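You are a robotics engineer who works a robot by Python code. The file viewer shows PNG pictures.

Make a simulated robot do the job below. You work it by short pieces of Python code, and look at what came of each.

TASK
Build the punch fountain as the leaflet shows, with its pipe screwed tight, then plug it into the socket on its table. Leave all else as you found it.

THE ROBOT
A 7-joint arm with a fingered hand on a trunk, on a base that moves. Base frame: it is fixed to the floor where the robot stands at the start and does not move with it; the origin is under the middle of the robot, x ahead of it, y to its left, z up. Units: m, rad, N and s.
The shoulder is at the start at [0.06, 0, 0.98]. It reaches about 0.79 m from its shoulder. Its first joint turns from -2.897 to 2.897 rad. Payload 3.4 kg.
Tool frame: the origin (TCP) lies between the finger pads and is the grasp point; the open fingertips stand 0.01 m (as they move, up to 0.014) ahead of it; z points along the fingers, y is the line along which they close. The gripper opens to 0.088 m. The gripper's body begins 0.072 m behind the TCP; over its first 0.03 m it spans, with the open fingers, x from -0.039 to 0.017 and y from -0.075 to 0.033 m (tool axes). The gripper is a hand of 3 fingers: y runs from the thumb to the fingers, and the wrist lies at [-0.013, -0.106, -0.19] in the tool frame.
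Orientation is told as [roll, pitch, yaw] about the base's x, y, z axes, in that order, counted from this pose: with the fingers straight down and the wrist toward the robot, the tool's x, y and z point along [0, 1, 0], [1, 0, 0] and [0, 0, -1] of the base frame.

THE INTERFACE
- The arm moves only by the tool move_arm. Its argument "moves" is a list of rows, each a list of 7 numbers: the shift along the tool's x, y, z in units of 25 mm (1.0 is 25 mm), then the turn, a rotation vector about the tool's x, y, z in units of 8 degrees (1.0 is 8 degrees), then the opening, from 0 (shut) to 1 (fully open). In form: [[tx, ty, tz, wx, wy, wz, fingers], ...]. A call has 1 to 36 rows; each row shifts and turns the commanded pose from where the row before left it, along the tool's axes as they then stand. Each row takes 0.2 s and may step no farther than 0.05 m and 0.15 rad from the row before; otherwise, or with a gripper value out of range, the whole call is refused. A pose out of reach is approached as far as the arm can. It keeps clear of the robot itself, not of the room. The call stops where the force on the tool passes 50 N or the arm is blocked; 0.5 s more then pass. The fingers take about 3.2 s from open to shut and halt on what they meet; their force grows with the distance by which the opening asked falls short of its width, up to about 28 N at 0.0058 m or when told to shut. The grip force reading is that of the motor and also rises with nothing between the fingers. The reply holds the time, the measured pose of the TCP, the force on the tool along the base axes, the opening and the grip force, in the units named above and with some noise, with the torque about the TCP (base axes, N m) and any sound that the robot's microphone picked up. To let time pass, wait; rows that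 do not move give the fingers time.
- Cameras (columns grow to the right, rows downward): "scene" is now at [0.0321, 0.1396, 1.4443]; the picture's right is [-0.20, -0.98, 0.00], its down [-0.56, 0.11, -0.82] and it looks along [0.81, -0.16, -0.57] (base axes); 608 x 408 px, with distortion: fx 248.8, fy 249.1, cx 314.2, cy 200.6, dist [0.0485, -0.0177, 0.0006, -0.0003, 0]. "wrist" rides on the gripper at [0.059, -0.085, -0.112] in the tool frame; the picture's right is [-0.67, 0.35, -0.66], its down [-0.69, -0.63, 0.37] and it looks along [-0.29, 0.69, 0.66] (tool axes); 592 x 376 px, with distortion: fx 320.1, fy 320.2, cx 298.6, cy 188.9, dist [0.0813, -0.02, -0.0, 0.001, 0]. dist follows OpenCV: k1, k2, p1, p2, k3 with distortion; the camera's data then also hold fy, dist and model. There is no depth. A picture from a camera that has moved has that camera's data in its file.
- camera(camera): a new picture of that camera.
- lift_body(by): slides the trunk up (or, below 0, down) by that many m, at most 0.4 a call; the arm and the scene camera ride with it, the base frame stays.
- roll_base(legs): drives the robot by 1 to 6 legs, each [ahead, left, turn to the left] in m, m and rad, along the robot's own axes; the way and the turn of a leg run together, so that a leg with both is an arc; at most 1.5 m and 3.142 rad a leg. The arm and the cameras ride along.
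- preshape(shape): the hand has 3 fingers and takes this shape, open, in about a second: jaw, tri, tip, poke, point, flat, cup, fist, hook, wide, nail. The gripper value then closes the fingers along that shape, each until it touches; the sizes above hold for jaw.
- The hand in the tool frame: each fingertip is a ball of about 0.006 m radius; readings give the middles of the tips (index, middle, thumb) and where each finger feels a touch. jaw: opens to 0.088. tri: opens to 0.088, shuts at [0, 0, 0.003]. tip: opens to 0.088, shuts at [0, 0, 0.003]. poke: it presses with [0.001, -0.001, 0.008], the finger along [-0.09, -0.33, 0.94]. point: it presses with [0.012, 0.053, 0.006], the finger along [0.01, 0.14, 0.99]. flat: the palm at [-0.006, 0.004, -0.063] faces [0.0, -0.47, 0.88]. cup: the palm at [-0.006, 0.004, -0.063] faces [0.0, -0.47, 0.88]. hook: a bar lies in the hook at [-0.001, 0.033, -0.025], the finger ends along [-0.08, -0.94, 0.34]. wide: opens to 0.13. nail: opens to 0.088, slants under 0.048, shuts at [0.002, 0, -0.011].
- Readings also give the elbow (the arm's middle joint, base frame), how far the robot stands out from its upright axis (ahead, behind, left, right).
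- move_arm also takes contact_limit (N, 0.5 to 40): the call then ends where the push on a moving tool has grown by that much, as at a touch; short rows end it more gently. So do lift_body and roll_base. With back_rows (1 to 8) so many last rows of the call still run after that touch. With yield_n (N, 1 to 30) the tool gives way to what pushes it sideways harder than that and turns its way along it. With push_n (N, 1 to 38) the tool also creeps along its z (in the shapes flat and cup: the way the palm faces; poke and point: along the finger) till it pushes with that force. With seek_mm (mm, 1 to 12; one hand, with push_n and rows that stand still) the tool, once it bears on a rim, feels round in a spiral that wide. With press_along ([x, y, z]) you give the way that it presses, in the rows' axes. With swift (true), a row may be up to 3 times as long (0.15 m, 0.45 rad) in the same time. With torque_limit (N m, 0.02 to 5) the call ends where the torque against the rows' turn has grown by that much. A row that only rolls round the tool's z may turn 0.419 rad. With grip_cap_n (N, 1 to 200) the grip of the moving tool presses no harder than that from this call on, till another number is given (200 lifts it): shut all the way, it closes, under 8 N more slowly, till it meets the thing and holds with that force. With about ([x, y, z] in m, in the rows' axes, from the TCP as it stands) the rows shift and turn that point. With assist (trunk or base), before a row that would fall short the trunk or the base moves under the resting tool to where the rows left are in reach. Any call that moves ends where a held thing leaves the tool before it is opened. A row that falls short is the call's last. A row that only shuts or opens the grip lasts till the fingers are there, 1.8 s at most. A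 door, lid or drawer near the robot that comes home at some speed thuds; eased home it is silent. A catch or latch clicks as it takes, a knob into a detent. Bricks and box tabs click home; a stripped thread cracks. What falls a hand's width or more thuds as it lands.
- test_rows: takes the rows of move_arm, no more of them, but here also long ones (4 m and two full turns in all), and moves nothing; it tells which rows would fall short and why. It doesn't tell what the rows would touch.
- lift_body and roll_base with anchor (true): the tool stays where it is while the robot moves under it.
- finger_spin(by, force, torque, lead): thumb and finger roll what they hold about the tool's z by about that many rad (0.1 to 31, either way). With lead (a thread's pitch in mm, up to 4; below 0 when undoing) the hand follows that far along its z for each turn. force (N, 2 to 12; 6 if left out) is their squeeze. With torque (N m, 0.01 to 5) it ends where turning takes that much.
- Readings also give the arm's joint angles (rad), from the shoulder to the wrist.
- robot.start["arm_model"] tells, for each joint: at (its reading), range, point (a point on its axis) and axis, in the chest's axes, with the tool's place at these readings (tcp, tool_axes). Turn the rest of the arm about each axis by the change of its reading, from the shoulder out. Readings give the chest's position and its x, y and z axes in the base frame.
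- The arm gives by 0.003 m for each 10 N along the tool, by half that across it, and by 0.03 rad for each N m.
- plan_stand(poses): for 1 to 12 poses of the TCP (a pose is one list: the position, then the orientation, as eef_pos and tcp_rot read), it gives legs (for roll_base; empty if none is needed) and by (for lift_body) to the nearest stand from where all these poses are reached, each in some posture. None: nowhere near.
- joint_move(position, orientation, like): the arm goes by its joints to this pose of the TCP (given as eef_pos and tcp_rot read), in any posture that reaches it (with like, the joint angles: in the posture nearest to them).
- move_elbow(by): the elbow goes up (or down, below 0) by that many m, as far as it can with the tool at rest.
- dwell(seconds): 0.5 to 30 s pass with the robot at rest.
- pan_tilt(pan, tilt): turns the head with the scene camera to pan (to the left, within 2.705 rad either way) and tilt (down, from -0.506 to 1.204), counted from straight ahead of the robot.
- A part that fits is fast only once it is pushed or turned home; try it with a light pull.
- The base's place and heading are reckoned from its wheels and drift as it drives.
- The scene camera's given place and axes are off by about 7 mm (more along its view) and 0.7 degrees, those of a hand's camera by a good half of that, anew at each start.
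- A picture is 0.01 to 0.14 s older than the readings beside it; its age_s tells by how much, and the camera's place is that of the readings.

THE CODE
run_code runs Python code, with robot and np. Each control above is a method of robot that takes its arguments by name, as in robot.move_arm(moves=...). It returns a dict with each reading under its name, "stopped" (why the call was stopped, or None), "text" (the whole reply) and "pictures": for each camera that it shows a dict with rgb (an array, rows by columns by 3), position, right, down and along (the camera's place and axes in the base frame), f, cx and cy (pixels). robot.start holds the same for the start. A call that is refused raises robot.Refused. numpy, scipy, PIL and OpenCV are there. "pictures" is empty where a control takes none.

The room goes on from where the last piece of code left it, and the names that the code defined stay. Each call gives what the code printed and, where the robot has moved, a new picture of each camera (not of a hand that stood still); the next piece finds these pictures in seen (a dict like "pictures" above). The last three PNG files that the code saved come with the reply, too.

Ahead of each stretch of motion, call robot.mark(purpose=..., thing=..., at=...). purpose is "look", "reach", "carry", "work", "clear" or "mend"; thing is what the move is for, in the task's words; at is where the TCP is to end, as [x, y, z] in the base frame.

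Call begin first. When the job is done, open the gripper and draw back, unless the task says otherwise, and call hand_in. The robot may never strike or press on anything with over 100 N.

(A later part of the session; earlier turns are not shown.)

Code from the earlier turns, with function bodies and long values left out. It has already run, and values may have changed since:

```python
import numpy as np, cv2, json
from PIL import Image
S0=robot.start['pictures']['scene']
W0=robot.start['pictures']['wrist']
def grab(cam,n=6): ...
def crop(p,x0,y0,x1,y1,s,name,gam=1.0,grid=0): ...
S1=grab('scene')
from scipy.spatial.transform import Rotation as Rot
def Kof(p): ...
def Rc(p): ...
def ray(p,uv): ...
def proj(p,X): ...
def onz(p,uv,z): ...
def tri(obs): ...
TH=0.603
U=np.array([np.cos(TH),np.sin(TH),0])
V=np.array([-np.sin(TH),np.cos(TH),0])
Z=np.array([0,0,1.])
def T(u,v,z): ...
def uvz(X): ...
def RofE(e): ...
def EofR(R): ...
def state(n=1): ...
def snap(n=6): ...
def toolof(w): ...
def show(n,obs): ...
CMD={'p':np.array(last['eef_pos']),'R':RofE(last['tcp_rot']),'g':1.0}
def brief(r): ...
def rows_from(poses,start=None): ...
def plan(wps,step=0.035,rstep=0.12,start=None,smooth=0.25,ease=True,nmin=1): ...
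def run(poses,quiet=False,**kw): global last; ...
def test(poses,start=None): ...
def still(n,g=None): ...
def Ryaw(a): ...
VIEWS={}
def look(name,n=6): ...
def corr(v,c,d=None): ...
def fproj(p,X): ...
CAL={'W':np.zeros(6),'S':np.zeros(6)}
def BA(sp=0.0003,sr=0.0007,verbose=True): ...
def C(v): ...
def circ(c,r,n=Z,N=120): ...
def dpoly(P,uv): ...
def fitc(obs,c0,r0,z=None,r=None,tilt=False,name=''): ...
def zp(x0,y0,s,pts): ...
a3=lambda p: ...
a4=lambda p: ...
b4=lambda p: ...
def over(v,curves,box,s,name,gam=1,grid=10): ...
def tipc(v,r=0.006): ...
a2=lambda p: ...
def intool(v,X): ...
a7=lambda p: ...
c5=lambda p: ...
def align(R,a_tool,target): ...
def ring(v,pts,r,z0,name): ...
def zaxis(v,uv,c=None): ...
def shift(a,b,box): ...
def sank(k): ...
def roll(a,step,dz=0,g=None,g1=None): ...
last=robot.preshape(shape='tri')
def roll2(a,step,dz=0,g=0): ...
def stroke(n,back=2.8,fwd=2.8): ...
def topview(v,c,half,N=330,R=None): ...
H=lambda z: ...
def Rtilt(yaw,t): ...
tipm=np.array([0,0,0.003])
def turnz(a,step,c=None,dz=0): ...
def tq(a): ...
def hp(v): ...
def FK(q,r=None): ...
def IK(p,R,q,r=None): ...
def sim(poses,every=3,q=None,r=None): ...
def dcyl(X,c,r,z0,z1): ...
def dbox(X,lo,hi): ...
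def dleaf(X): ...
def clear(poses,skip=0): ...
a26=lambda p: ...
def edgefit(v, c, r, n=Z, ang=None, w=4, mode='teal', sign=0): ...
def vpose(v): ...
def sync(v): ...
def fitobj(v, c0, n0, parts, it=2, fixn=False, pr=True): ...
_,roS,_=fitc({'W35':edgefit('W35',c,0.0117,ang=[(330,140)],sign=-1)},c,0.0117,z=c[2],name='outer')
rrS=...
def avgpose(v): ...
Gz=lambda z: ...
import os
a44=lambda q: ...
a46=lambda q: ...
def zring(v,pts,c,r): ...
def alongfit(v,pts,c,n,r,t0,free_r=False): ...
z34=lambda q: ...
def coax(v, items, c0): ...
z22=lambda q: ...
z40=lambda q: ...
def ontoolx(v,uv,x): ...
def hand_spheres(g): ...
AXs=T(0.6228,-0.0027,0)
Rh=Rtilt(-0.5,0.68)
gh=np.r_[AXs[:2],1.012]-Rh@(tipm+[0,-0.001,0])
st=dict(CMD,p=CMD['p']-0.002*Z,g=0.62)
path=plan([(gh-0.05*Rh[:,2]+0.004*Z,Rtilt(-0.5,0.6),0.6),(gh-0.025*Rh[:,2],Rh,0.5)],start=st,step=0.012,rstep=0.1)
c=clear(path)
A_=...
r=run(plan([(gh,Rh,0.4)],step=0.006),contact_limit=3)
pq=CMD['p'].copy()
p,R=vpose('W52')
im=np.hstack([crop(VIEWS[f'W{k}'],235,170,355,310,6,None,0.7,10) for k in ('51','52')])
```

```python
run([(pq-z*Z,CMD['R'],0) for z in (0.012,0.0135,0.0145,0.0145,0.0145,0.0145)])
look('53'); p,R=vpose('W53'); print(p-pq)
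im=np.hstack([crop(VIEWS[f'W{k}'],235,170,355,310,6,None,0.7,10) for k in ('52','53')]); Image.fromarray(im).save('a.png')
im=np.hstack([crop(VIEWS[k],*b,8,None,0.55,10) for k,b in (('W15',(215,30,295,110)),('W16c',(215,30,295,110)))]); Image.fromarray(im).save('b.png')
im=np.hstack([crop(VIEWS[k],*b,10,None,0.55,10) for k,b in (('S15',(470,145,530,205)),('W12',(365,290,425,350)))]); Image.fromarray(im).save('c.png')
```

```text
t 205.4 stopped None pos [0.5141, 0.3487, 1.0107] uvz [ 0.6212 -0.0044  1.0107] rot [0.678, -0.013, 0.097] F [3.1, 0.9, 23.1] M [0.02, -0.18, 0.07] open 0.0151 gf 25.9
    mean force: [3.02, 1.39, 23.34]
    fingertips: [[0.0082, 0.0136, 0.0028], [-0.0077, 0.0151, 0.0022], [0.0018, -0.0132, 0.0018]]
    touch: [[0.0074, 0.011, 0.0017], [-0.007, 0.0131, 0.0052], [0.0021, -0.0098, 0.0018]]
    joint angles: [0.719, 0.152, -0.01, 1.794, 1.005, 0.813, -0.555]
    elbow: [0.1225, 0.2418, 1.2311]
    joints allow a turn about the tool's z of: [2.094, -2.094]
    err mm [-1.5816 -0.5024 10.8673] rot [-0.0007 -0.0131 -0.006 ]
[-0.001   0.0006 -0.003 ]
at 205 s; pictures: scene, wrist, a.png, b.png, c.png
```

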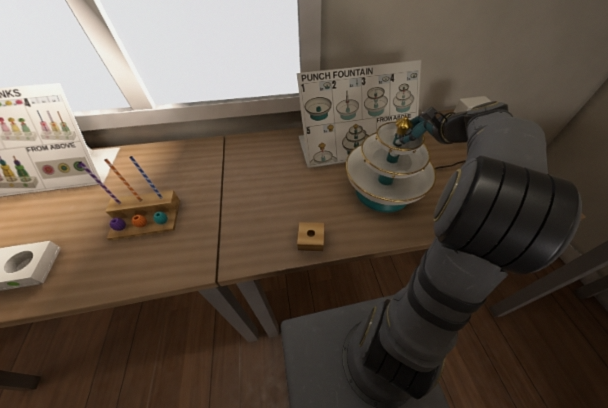

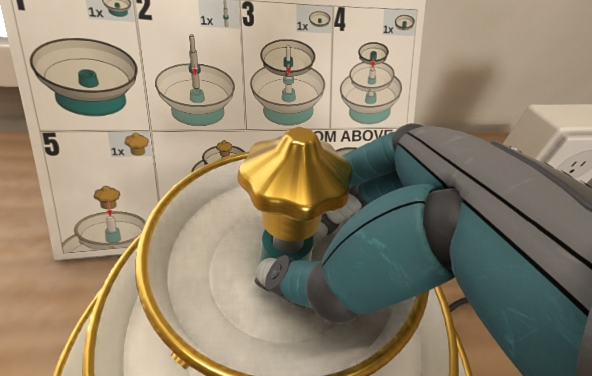

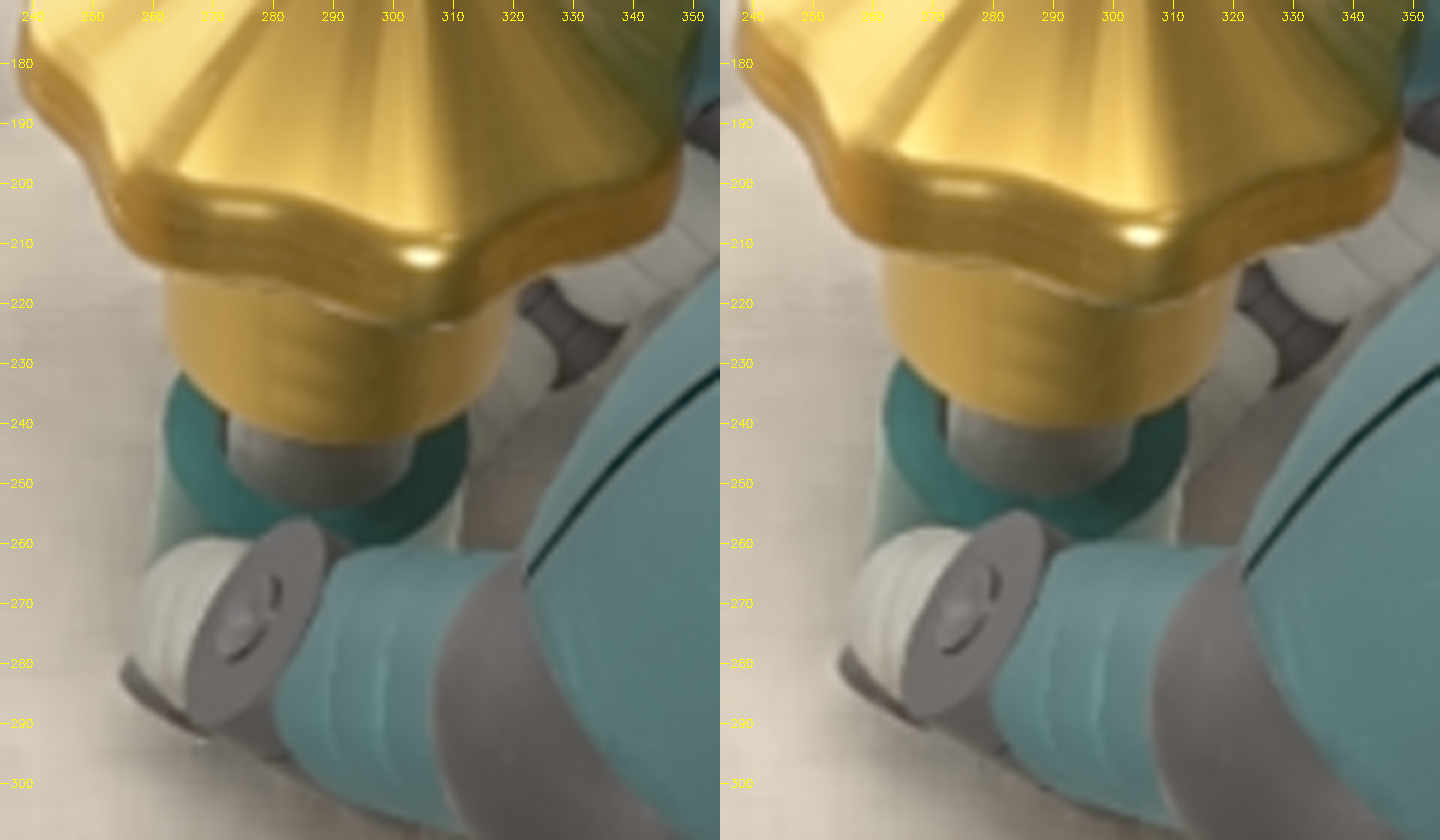

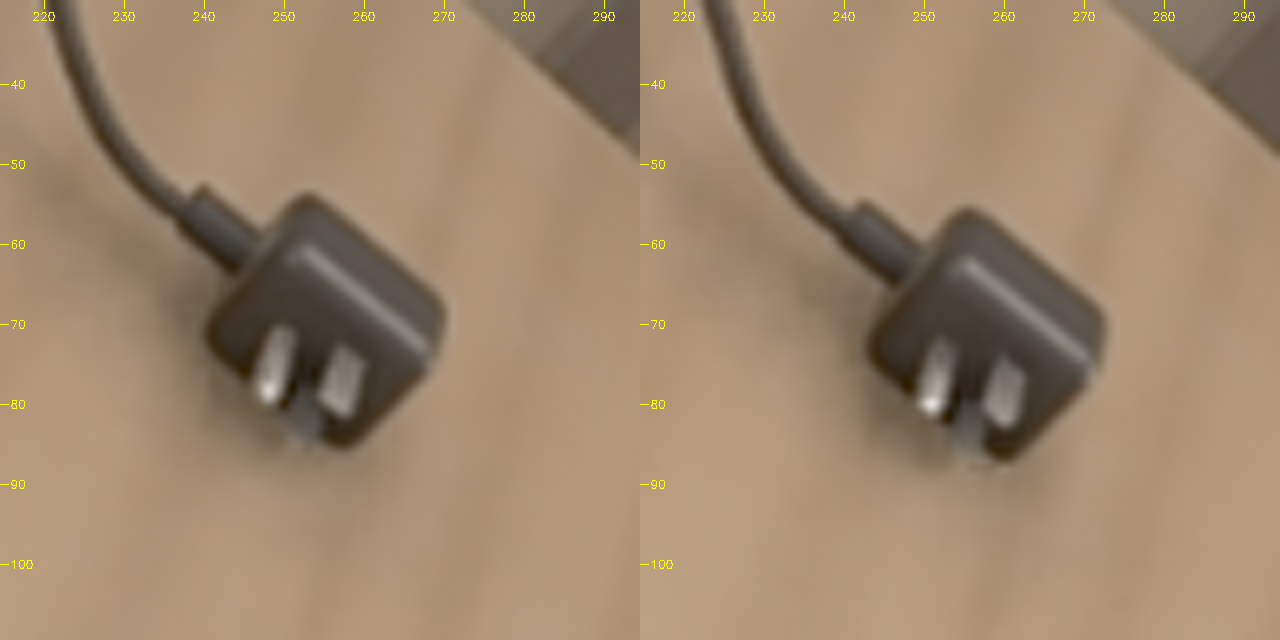

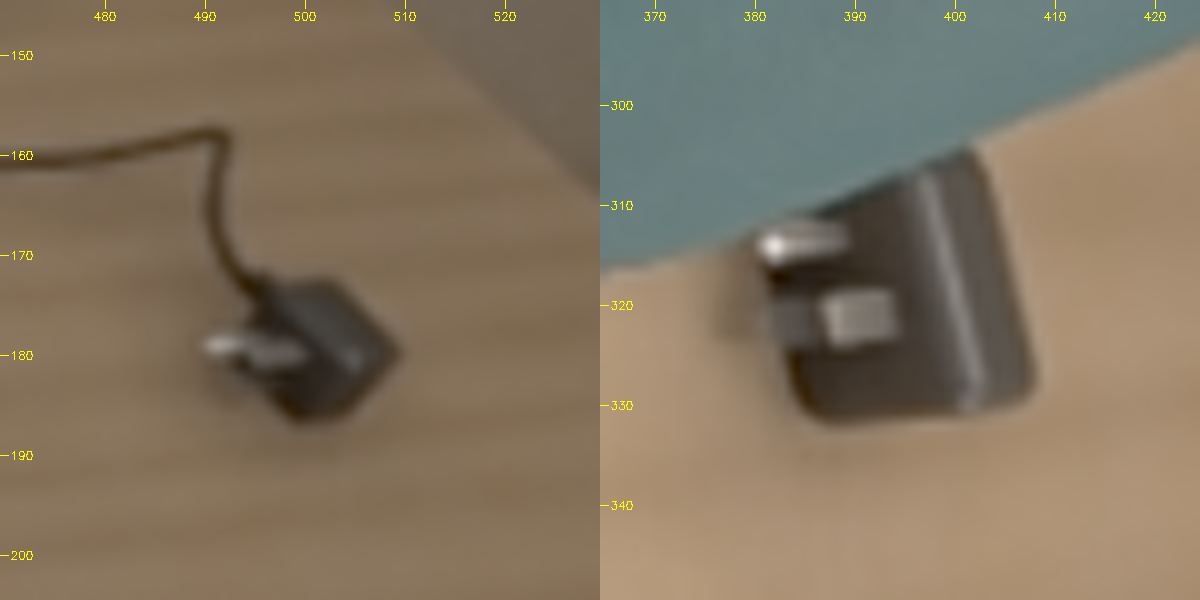

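```python
ims=[]
for v,(x,y) in (('W8',(441,356)),('W10',(461,356)),('W33',(548,132)),('W25',(465,66)),('W22',(563,100)),('W23',(528,88))):
    y=min(y,376-22); x=min(x,592-26)
    ims.append(crop(VIEWS[v],x-26,y-22,x+26,y+22,9,None,1,10))
Image.fromarray(np.vstack([np.hstack(ims[:3]),np.hstack(ims[3:])])).save('a.png')
def sh(n,o): return show(n,[(C(v),uv) for v,uv in o.items()])
sh('earth tip',{'W2':(382.2,334.5),'W12':(381.8,314),'W15':(248,78.6),'W16c':(250.8,80.2),'S15':(491,179)})
sh('corner -D,+P,+S',{'W2':(397.6,360.5),'W12':(401.6,329.3),'W15':(267.6,74),'W16c':(270.6,75.3),'S15':(504.8,180.2)})
sh('corner +D,+P,+S',{'W2':(399,337.5),'W15':(252.3,60.7),'W16c':(255,62.2)})
sh('blade up tip',{'W2':(385,343.3),'W12':(387,321.6),'W15':(256.6,80.8),'W16c':(259.4,82.2)})
sh('blade up root',{'W2':(392.3,349.5),'W12':(393.8,320.8),'W15':(258.4,73.2),'W16c':(261,74.8)})
sh('relief end',{'W2':(397.6,331),'W15':(238.5,55.4),'W16c':(241,57.2)})
```

```text
earth tip [0.6914 0.0365 0.8192] uvz [ 0.5902 -0.362   0.8192] [array([-1.2, -0.5]), array([-0.4, -1.7]), array([ 0.5, -0.5]), array([1.1, 0.1]), array([0.2, 0.3])]
corner -D,+P,+S [0.6841 0.0045 0.8333] uvz [ 0.566  -0.3843  0.8333] [array([-1.1, -0.6]), array([-0.4, -2.2]), array([ 0.7, -0.4]), array([1. , 0.3]), array([0.2, 0.4])]
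corner +D,+P,+S [0.7107 0.0225 0.8331] uvz [ 0.5981 -0.3845  0.8331] [array([0.3, 0.1]), array([-0.4, -0.2]), array([0.2, 0.5])]
blade up tip [0.6828 0.0272 0.8239] uvz [ 0.5778 -0.3648  0.8239] [array([-1.5,  0. ]), array([-0.1, -1.1]), array([ 0.3, -0.6]), array([0.9, 0. ])]
blade up root [0.6928 0.0139 0.8249] uvz [ 0.5784 -0.3815  0.8249] [array([-1.1,  0.4]), array([-0.4, -1.8]), array([ 0.4, -0.2]), array([1.1, 0.2])]
relief end [0.7319 0.0243 0.8183] uvz [ 0.6166 -0.3951  0.8183] [array([-1.1, -0.2]), array([-0.2, -0.8]), array([ 0.6, -0.1])]
at 205 s; pictures: a.png
```

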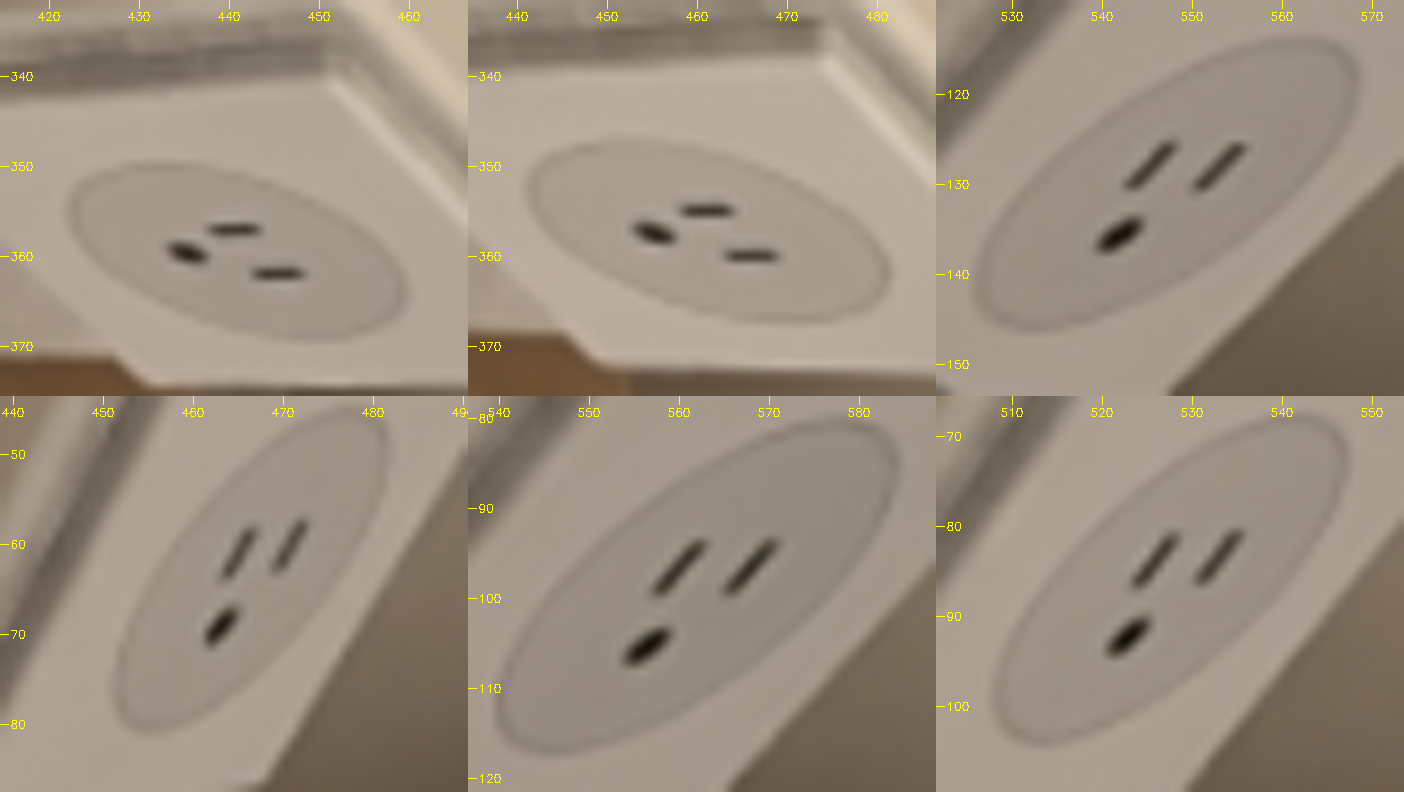

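```python
cen={'W8':(441,354),'W10':(461,354),'W33':(548,132),'W25':(465,66),'W22':(563,100),'W23':(528,88)}
offs={'W8':(0,0),'W10':(468,0),'W33':(936,0),'W25':(0,396),'W22':(468,396),'W23':(936,396)}
def cv_(v,x,y): return (cen[v][0]-26+(x-offs[v][0])/9-0.5,cen[v][1]-22+(y-offs[v][1])/9-0.5)
E=sh('earth',{v:cv_(v,*q) for v,q in {'W8':(187,253),'W10':(654,234),'W33':(1120,235),'W25':(221,626),'W22':(647,646),'W23':(1128,637)}.items()})
sL=sh('slotL',{v:cv_(v,*q) for v,q in {'W8':(234,230),'W10':(707,210),'W33':(1151,166),'W25':(239,553),'W22':(679,567),'W23':(1155,560)}.items()})
sR=sh('slotR',{v:cv_(v,*q) for v,q in {'W8':(279,273),'W10':(751,256),'W33':(1220,167),'W25':(290,546),'W22':(751,567),'W23':(1219,557)}.items()})
def boxl(c,A,h):
    import itertools
    Vs=np.array(list(itertools.product((-1,1),repeat=3)))*h; order=[0,1,3,2,0,4,5,1,5,7,3,7,6,2,6,4]
    return c+Vs[order]@A.T
PA=np.array([U,V,Z]).T; PC=T(0.583,-0.394,0.8185)
ims=[]
for v,b,s in (('W15',(225,40,285,100),8),('W2',(365,316,425,376),8),('W12',(365,290,425,350),8)):
    over(v,[boxl(PC,PA,np.array([0.018,0.012,0.017]))],b,s,'t.png',0.55); ims.append(np.array(Image.open('t.png')))
os.remove('t.png'); Image.fromarray(np.hstack(ims)).save('a.png')
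print('leg R',uvz(onz(C('S15'),(455,297),0)),'table corner',uvz(onz(C('S15'),(584,216),0.802)),'base corners',uvz(onz(C('S2'),(281,322),0.3)),uvz(onz(C('S2'),(401,295),0.3)))
crop(VIEWS['S15'],300,100,608,408,3,'b.png',0.5,50)
```

```text
earth [0.9002 0.1168 0.8886] uvz [ 0.8077 -0.4143  0.8886] [array([-0. , -0.7]), array([0.1, 0.3]), array([-1.7, -0.2]), array([0.7, 0.4]), array([ 1. , -0.1]), array([0.3, 0. ])]
slotL [0.896  0.1224 0.9011] uvz [ 0.8074 -0.4073  0.9011] [array([-0. , -0.8]), array([0.1, 0.4]), array([-1.6, -0.3]), array([0.6, 0.4]), array([ 1.1, -0.1]), array([0.3, 0.1])]
slotR [0.9045 0.1111 0.9007] uvz [ 0.808  -0.4214  0.9007] [array([-0.1, -0.7]), array([0.2, 0.3]), array([-1.8, -0.1]), array([0.7, 0.4]), array([ 1. , -0.2]), array([0.3, 0.1])]
leg R [ 0.4425 -0.5359  0.    ] table corner [ 0.4163 -0.5527  0.802 ] base corners [0.4204 0.4012 0.3   ] [ 0.4288 -0.1303  0.3   ]
at 205 s; pictures: a.png, b.png
```

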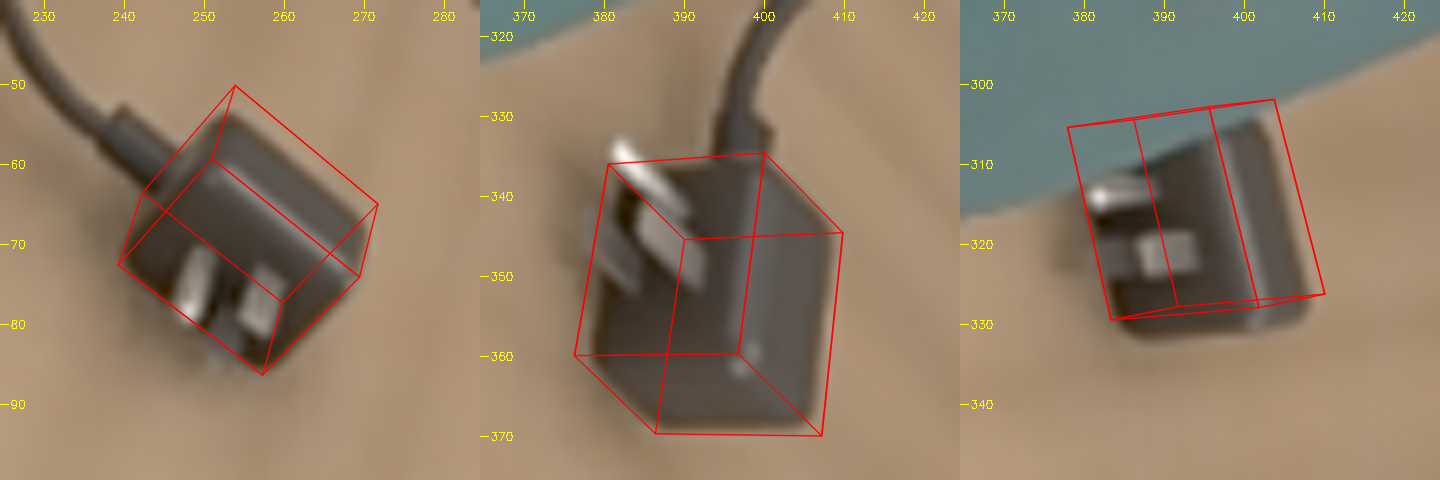

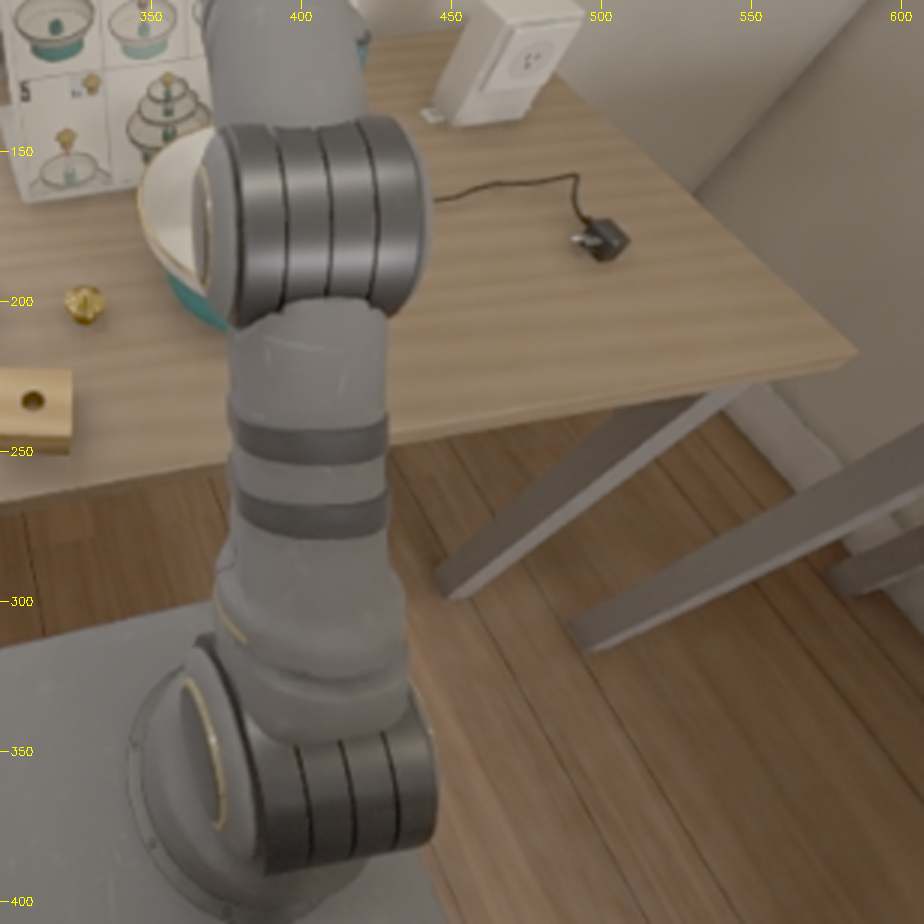

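```python
def torobot(p,x,y,h):
    Q=Rot.from_rotvec([0,0,-h]).as_matrix(); q=dict(p); q['position']=Q@(p['position']-[x,y,0])
    for k in ('right','down','along'): q[k]=Q@p[k]
    return q
a=torobot(corr(S1,CAL['S']),0.0007,-0.0027,0.003); b=torobot(C('S2'),-0.0014,0.2112,0.624)
X,e=tri([(a,(374,391.5)),(b,(281,321))]); print(X,e, onz(b,(402,294),X[2]))
print('leg inner',uvz(onz(C('S15'),(445,291),0)),uvz(onz(C('S15'),(449,300),0)),'side leg',uvz(onz(C('S15'),(489,308),0)),uvz(onz(C('S15'),(496,317),0)),'side corner',uvz(np.array([0.6934,-0.3307,0.786])))
SOCK=T(0.8077,-0.4143,0.8886)
PAt=np.array([-Z,U,-V]).T   # columns D,P,S at the socket
def grasp(a):  # tool axes in plug frame (D,P,S)
    y=np.array([1.,0,0]); z=np.array([0,np.sin(a),-np.cos(a)]); return np.array([np.cross(y,z),y,z]).T
def fake(u,v,h=0.0,dz=0):
    return {'chest position':T(u,v,0.98+dz),'chest axes':Rot.from_rotvec([0,0,TH+h]).as_matrix().T}
for a_,(bu,bv,bh) in ((0.61,(0.18,-0.2,0)),(0.7,(0.18,-0.2,0)),(0.61,(0.2,-0.2,-0.3))):
    Gq=grasp(a_); Rk=PA@Gq; Ri=PAt@Gq; gk=PC+PA@[0,-0.002,0.011]-Rk@tipm; gi=SOCK+0.007*Z-0.011*U+PAt@[0,-0.002,0.011]-Ri@tipm
    r_=fake(bu,bv,bh); print(a_,bu,bv,bh)
    st={'p':gk+0.1*Z,'R':Rk,'g':0.6}
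    q,_,_=IK(st['p'],Rk,last['joint angles'],r_)
    ps=plan([(gk,Rk,0)],start=st)+plan([(gk+0.08*Z,Rk,0),(gi-0.08*U+0.02*Z,Ri,0),(gi,Ri,0)],start=dict(st,p=gk))
    sim(ps,4,q,r_)
    print(robot.plan_stand(poses=[[*gk,*EofR(Rk)],[*gi,*EofR(Ri)]])['text'])
```

```text
[0.1754 0.1864 0.8059] [array([ 0.6, -1.5]), array([0.3, 1.4])] [ 0.1765 -0.1084  0.8059]
leg inner [ 0.4823 -0.4993  0.    ] [ 0.4337 -0.495   0.    ] side leg [ 0.358  -0.6817  0.    ] [ 0.3114 -0.689   0.    ] side corner [ 0.3836 -0.6656  0.786 ]
0.61 0.18 -0.2 0
0 [ 0.583 -0.398  0.915] [ 0.88  0.35 -0.06  1.83  0.97  1.2  -1.21] 0.0 elb [ 0.32 -0.29  1.21] wr [ 0.48 -0.52  1.06]
4 [ 0.583 -0.398  0.849] [ 0.89  0.49 -0.04  1.87  1.04  1.1  -1.38] 0.0 elb [ 0.34 -0.32  1.19] wr [ 0.48 -0.52  1.  ]
8 [ 0.598 -0.401  0.912] [ 0.84  0.42 -0.08  1.74  0.95  1.22 -0.94] 0.0 elb [ 0.33 -0.3   1.2 ] wr [ 0.5  -0.53  1.06]
12 [ 0.627 -0.408  0.913] [ 0.78  0.55 -0.12  1.57  0.92  1.28 -0.42] 0.0 elb [ 0.36 -0.32  1.18] wr [ 0.53 -0.54  1.05]
16 [ 0.655 -0.414  0.914] [ 0.74  0.68 -0.16  1.41  0.93  1.37  0.07] 0.0 elb [ 0.38 -0.33  1.16] wr [ 0.55 -0.56  1.04]
20 [ 0.684 -0.421  0.915] [ 0.71  0.78 -0.19  1.27  0.98  1.46  0.56] 0.0 elb [ 0.39 -0.34  1.14] wr [ 0.58 -0.57  1.03]
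24 [ 0.721 -0.427  0.913] [ 0.69  0.9  -0.2   1.1   1.05  1.52  1.03] 0.0 elb [ 0.41 -0.35  1.12] wr [ 0.6  -0.58  1.02]
27 [ 0.793 -0.428  0.896] [ 0.68  1.33 -0.17  0.38  1.08  1.6   1.38] 0.0001 elb [ 0.44 -0.37  1.01] wr [ 0.67 -0.58  1.  ]
solution.py:74: UserWarning: Gimbal lock detected. Setting third angle to zero since it is not possible to uniquely determine all angles.
legs: [[0.15, -0.45, 0.0], [0.0, 0.0, 0.262]]
by: 0.1
0.7 0.18 -0.2 0
0 [ 0.583 -0.398  0.915] [ 0.9   0.4  -0.06  1.79  0.99  1.28 -1.19] 0.0 elb [ 0.32 -0.31  1.21] wr [ 0.48 -0.53  1.05]
4 [ 0.583 -0.398  0.849] [ 0.91  0.55 -0.04  1.82  1.05  1.18 -1.35] 0.0 elb [ 0.34 -0.33  1.18] wr [ 0.48 -0.53  0.99]
8 [ 0.598 -0.401  0.912] [ 0.87  0.47 -0.08  1.72  0.99  1.28 -0.93] 0.0 elb [ 0.33 -0.31  1.2 ] wr [ 0.49 -0.54  1.05]
12 [ 0.627 -0.408  0.913] [ 0.81  0.57 -0.12  1.59  0.99  1.31 -0.43] 0.0 elb [ 0.35 -0.33  1.18] wr [ 0.52 -0.55  1.04]
16 [ 0.655 -0.414  0.914] [ 0.76  0.66 -0.16  1.48  1.01  1.35  0.06] 0.0 elb [ 0.37 -0.33  1.16] wr [ 0.54 -0.56  1.03]
20 [ 0.684 -0.421  0.915] [ 0.72  0.74 -0.19  1.37  1.04  1.4   0.55] 0.0 elb [ 0.39 -0.34  1.15] wr [ 0.56 -0.56  1.02]
24 [ 0.72  -0.427  0.913] [ 0.68  0.83 -0.21  1.24  1.08  1.43  1.03] 0.0 elb [ 0.4  -0.34  1.13] wr [ 0.59 -0.56  1.02]
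27 [ 0.793 -0.428  0.896] [ 0.64  1.13 -0.19  0.75  1.11  1.45  1.29] 0.0001 elb [ 0.44 -0.35  1.06] wr [ 0.66 -0.56  1.  ]
legs: [[0.15, -0.45, 0.0], [0.0, 0.0, 0.262]]
by: 0.1
0.61 0.2 -0.2 -0.3
0 [ 0.583 -0.398  0.915] [ 0.71  0.27  0.08  1.95  0.94  1.17 -1.22] 0.0 elb [ 0.31 -0.3   1.22] wr [ 0.48 -0.52  1.06]
4 [ 0.583 -0.398  0.849] [ 0.72  0.42  0.09  1.99  1.    1.05 -1.4 ] 0.0 elb [ 0.33 -0.33  1.2 ] wr [ 0.48 -0.52  1.  ]
8 [ 0.598 -0.401  0.912] [ 0.67  0.34  0.06  1.87  0.91  1.17 -0.95] 0.0 elb [ 0.33 -0.31  1.21] wr [ 0.5  -0.53  1.06]
12 [ 0.627 -0.408  0.913] [ 0.6   0.46  0.02  1.71  0.87  1.22 -0.43] 0.0 elb [ 0.35 -0.33  1.2 ] wr [ 0.53 -0.54  1.05]
16 [ 0.655 -0.414  0.914] [ 0.54  0.58 -0.02  1.56  0.87  1.3   0.06] 0.0 elb [ 0.37 -0.35  1.18] wr [ 0.55 -0.56  1.04]
20 [ 0.684 -0.421  0.915] [ 0.49  0.68 -0.06  1.43  0.9   1.38  0.54] 0.0 elb [ 0.39 -0.36  1.16] wr [ 0.58 -0.57  1.03]
24 [ 0.721 -0.427  0.913] [ 0.45  0.79 -0.08  1.29  0.96  1.44  0.99] 0.0 elb [ 0.41 -0.36  1.14] wr [ 0.6  -0.58  1.02]
27 [ 0.793 -0.428  0.896] [ 0.38  1.07 -0.06  0.85  0.98  1.46  1.22] 0.0001 elb [ 0.45 -0.37  1.07] wr [ 0.67 -0.58  1.  ]
legs: [[0.15, -0.45, 0.0], [0.0, 0.0, 0.262]]
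by: 0.1
at 205 s; pictures: scene, wrist
```

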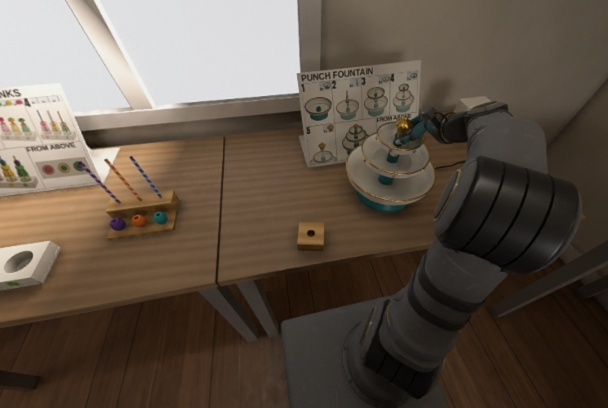

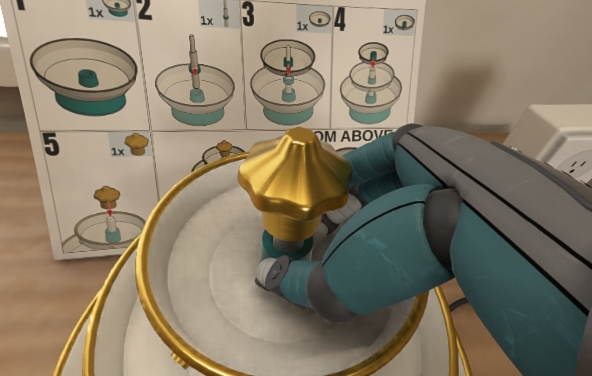

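```python
c0_=corr(S0,CAL['S'])
print('wall floor',[uvz(onz(C('S15'),q,0)) for q in ((545,243),(565,264),(600,303))],[uvz(onz(c0_,q,0)) for q in ((385,256),(440,290),(530,342))], uvz(onz(corr(W0,CAL['W']),(288,141),0)))
print('edge',[uvz(onz(C('S2'),q,0.802)) for q in ((222,280),(345,259),(480,241))])
crop(S0,300,100,608,408,3,'b.png',0.5,50)
```

```text
wall floor [array([ 0.6474, -1.2704,  0.    ]), array([ 0.5023, -1.2784,  0.    ]), array([ 0.2728, -1.2826,  0.    ])] [array([ 0.6479, -1.2757,  0.    ]), array([ 0.2264, -1.2569,  0.    ]), array([-0.2566, -1.2592,  0.    ])] [ 1.0651 -1.3231  0.    ]
edge [array([0.4182, 0.5011, 0.802 ]), array([0.413 , 0.1802, 0.802 ]), array([ 0.3964, -0.2055,  0.802 ])]
at 205 s; pictures: b.png
```

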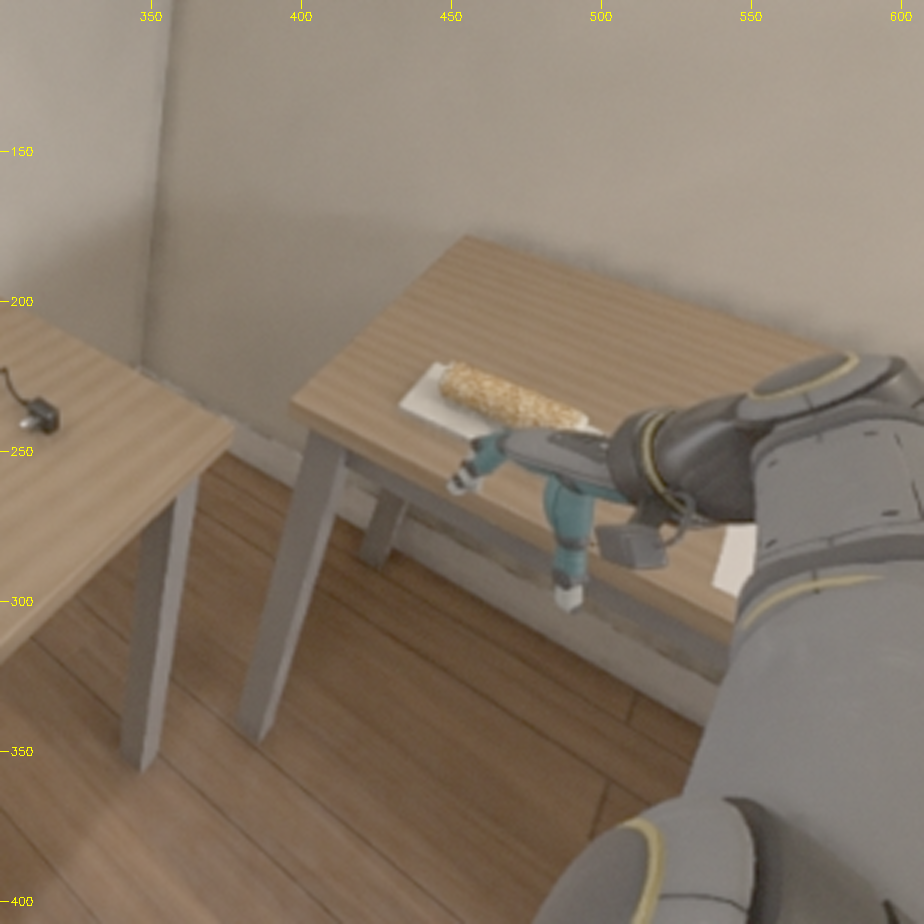

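```python
st=dict(CMD,p=pq-0.001*Z,g=0.42)
path=plan([(pq-0.025*Rh[:,2],Rh,0.5),(pq-0.06*Rh[:,2],Rh,0.58),(T(0.54,-0.085,1.075),Rtilt(-0.1,0.66),0.62)],start=st,step=0.018,rstep=0.1)
c=clear(path)
if c['gold'][0]>0.003 and c['bowlS'][0]>0.002:
    robot.mark(purpose="clear", thing="small bowl", at=list(path[-1][0]))
    run([(pq-0.008*Z,Rh,0),(pq-0.003*Z,Rh,0),(st['p'],Rh,0),(st['p'],Rh,0.42)],quiet=True)
    run(path); look('54')
    robot.mark(purpose="reach", thing="plug", at=list(PC+0.013*Z))
    last=robot.roll_base(legs=[[0.058,-0.377,0.0]]); print(last['text'])
    look('55')
    crop(VIEWS['W54'],0,100,400,376,3,'a.png')
```

```text
{'pipe': (0.012, 0), 'basin': (0.094, 0), 'leaf': (0.221, 0), 'table': (0.206, 0), 'bowlL': (0.065, 0), 'bowlS': (0.005, 0), 'gold': (0.01, 0)}
t 209.6 stopped None pos [0.4914, 0.2371, 1.0754] uvz [ 0.5392 -0.0834  1.0754] rot [0.661, -0.003, 0.496] F [0.1, -0.2, -0.4] M [0.05, -0.01, -0.01] open 0.0537 gf 0.1
    fingertips: [[0.0066, 0.0319, 0.0038], [-0.0071, 0.0325, 0.0041], [0.0002, -0.0328, 0.0039]]
    joint angles: [0.951, 0.398, -0.106, 1.25, 0.932, 1.55, -0.744]
    elbow: [0.1731, 0.2026, 1.2074]
    joints allow a turn about the tool's z of: [1.745, -0.873]
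    err mm [-1.5694  0.8666  0.4   ] rot [ 0.0023 -0.0022 -0.007 ]
t: 212.1
eef_pos: [0.7552, -0.0296, 1.074]
tcp_rot: [0.658, -0.002, 0.505]
contact_force: [-0.7, 0.2, 0.6]
moment: [-0.02, 0.01, 0.01]
opening: 0.0537
gripper_force: 0.0
shape: tri
fingertips: [[0.0066, 0.0319, 0.0038], [-0.0071, 0.0325, 0.0041], [0.0002, -0.0328, 0.0039]]
joint angles: [0.951, 0.398, -0.106, 1.25, 0.932, 1.55, -0.744]
elbow: [0.4411, -0.0662, 1.2043]
trunk travel left (down, up): [-0.452, 0.138]
robot x, y, heading: [0.267, -0.0547, 0.628]
stands out: [0.466, 0.262, 0.273, 0.435]
chest position: [0.2649, -0.0564, 0.9806]
chest axes: [[0.8061, 0.5917, 0.0005], [-0.5917, 0.8061, -0.0002], [-0.0005, -0.0001, 1.0]]
head pan, tilt: [-0.201, 0.901]
at 212 s; pictures: scene, wrist, a.png
```

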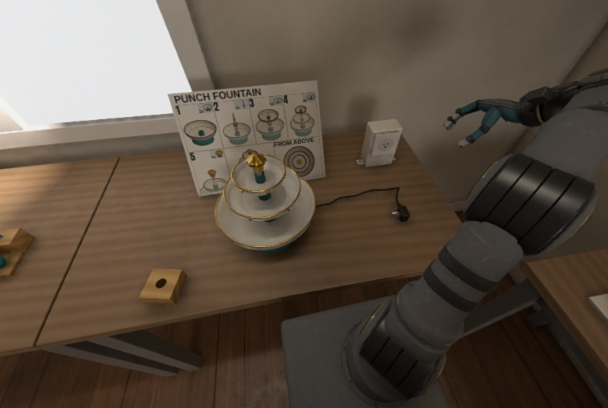

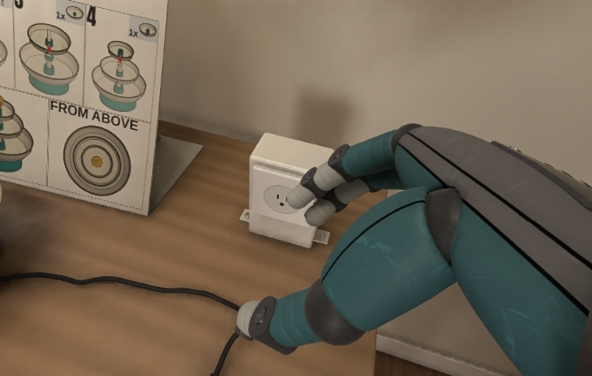

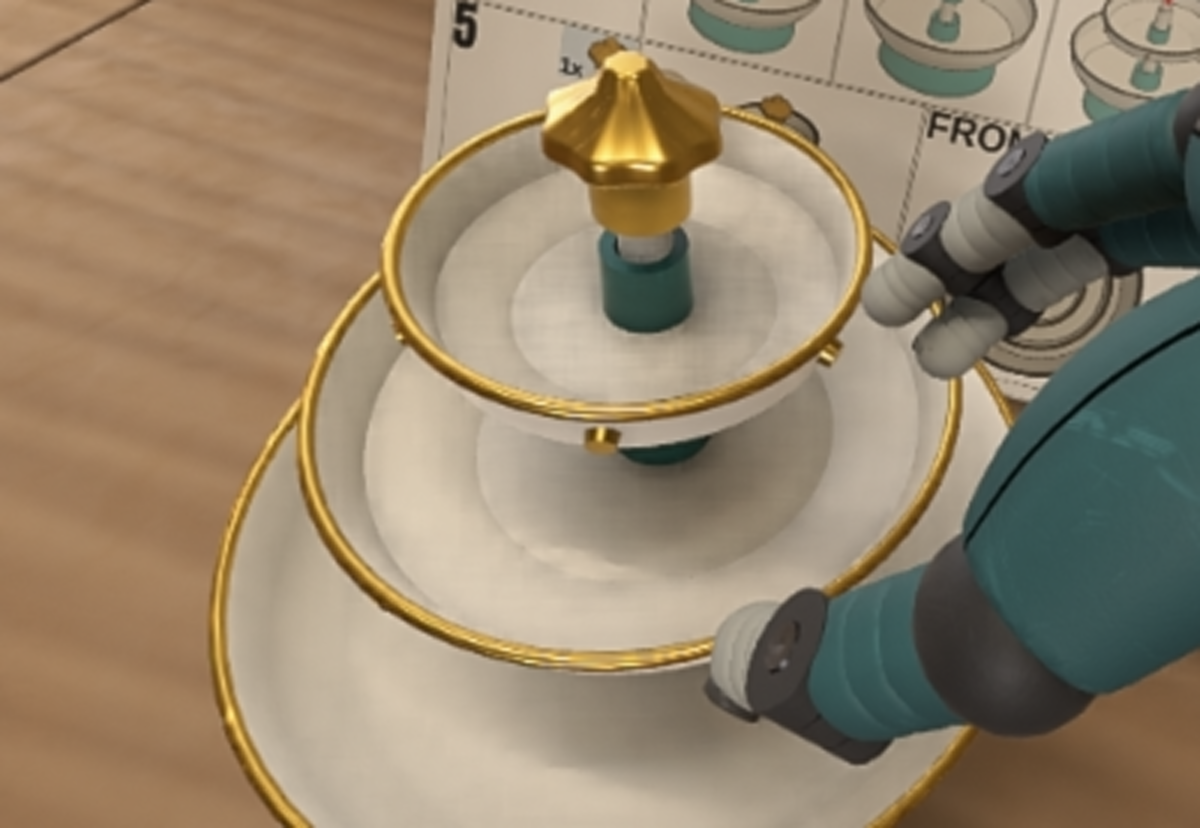

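```python
CMD['p'],CMD['R']=avgpose('W55')
print(fproj(C('W55'),SOCK),fproj(C('S55'),SOCK),fproj(C('S55'),PC))
Rk=PA@grasp(0.65); gk=PC+PA@[0,-0.002,0.011]-Rk@tipm
run(plan([(gk-0.06*Rk[:,2],Rk,0.62)],step=0.03))
look('56'); print(vpose('W56')[0])
over('W56',[boxl(PC,PA,np.array([0.018,0.012,0.017]))],(140,190,320,350),6,'a.png',0.6)
over('W55',[[SOCK]],(235,125,345,255),7,'b.png')
over('S55',[[SOCK],boxl(PC,PA,np.array([0.018,0.012,0.017]))],(350,115,430,230),9,'c.png',0.7)
```

```text
[[290.0668 202.7508]] [[386.9902 145.712 ]] [[402.5604 212.6742]]
t 214.3 stopped None pos [0.7287, -0.0285, 0.882] uvz [ 0.584  -0.4367  0.882 ] rot [0.651, -0.008, 0.604] F [0.9, 0.0, 0.1] M [0.02, 0.01, 0.02] open 0.0537 gf 0.0
    fingertips: [[0.0066, 0.0319, 0.0038], [-0.0071, 0.0325, 0.0041], [0.0002, -0.0328, 0.0039]]
    joint angles: [0.976, 0.545, -0.073, 1.677, 0.981, 1.271, -1.274]
    elbow: [0.4677, -0.0787, 1.1852]
    joints allow a turn about the tool's z of: [2.793, -1.222]
    err mm [ 2.3189 -1.5653  2.3467] rot [ 0.0054 -0.006   0.001 ]
[ 0.7291 -0.0263  0.8818]
at 214 s; pictures: scene, wrist, a.png, b.png, c.png
```

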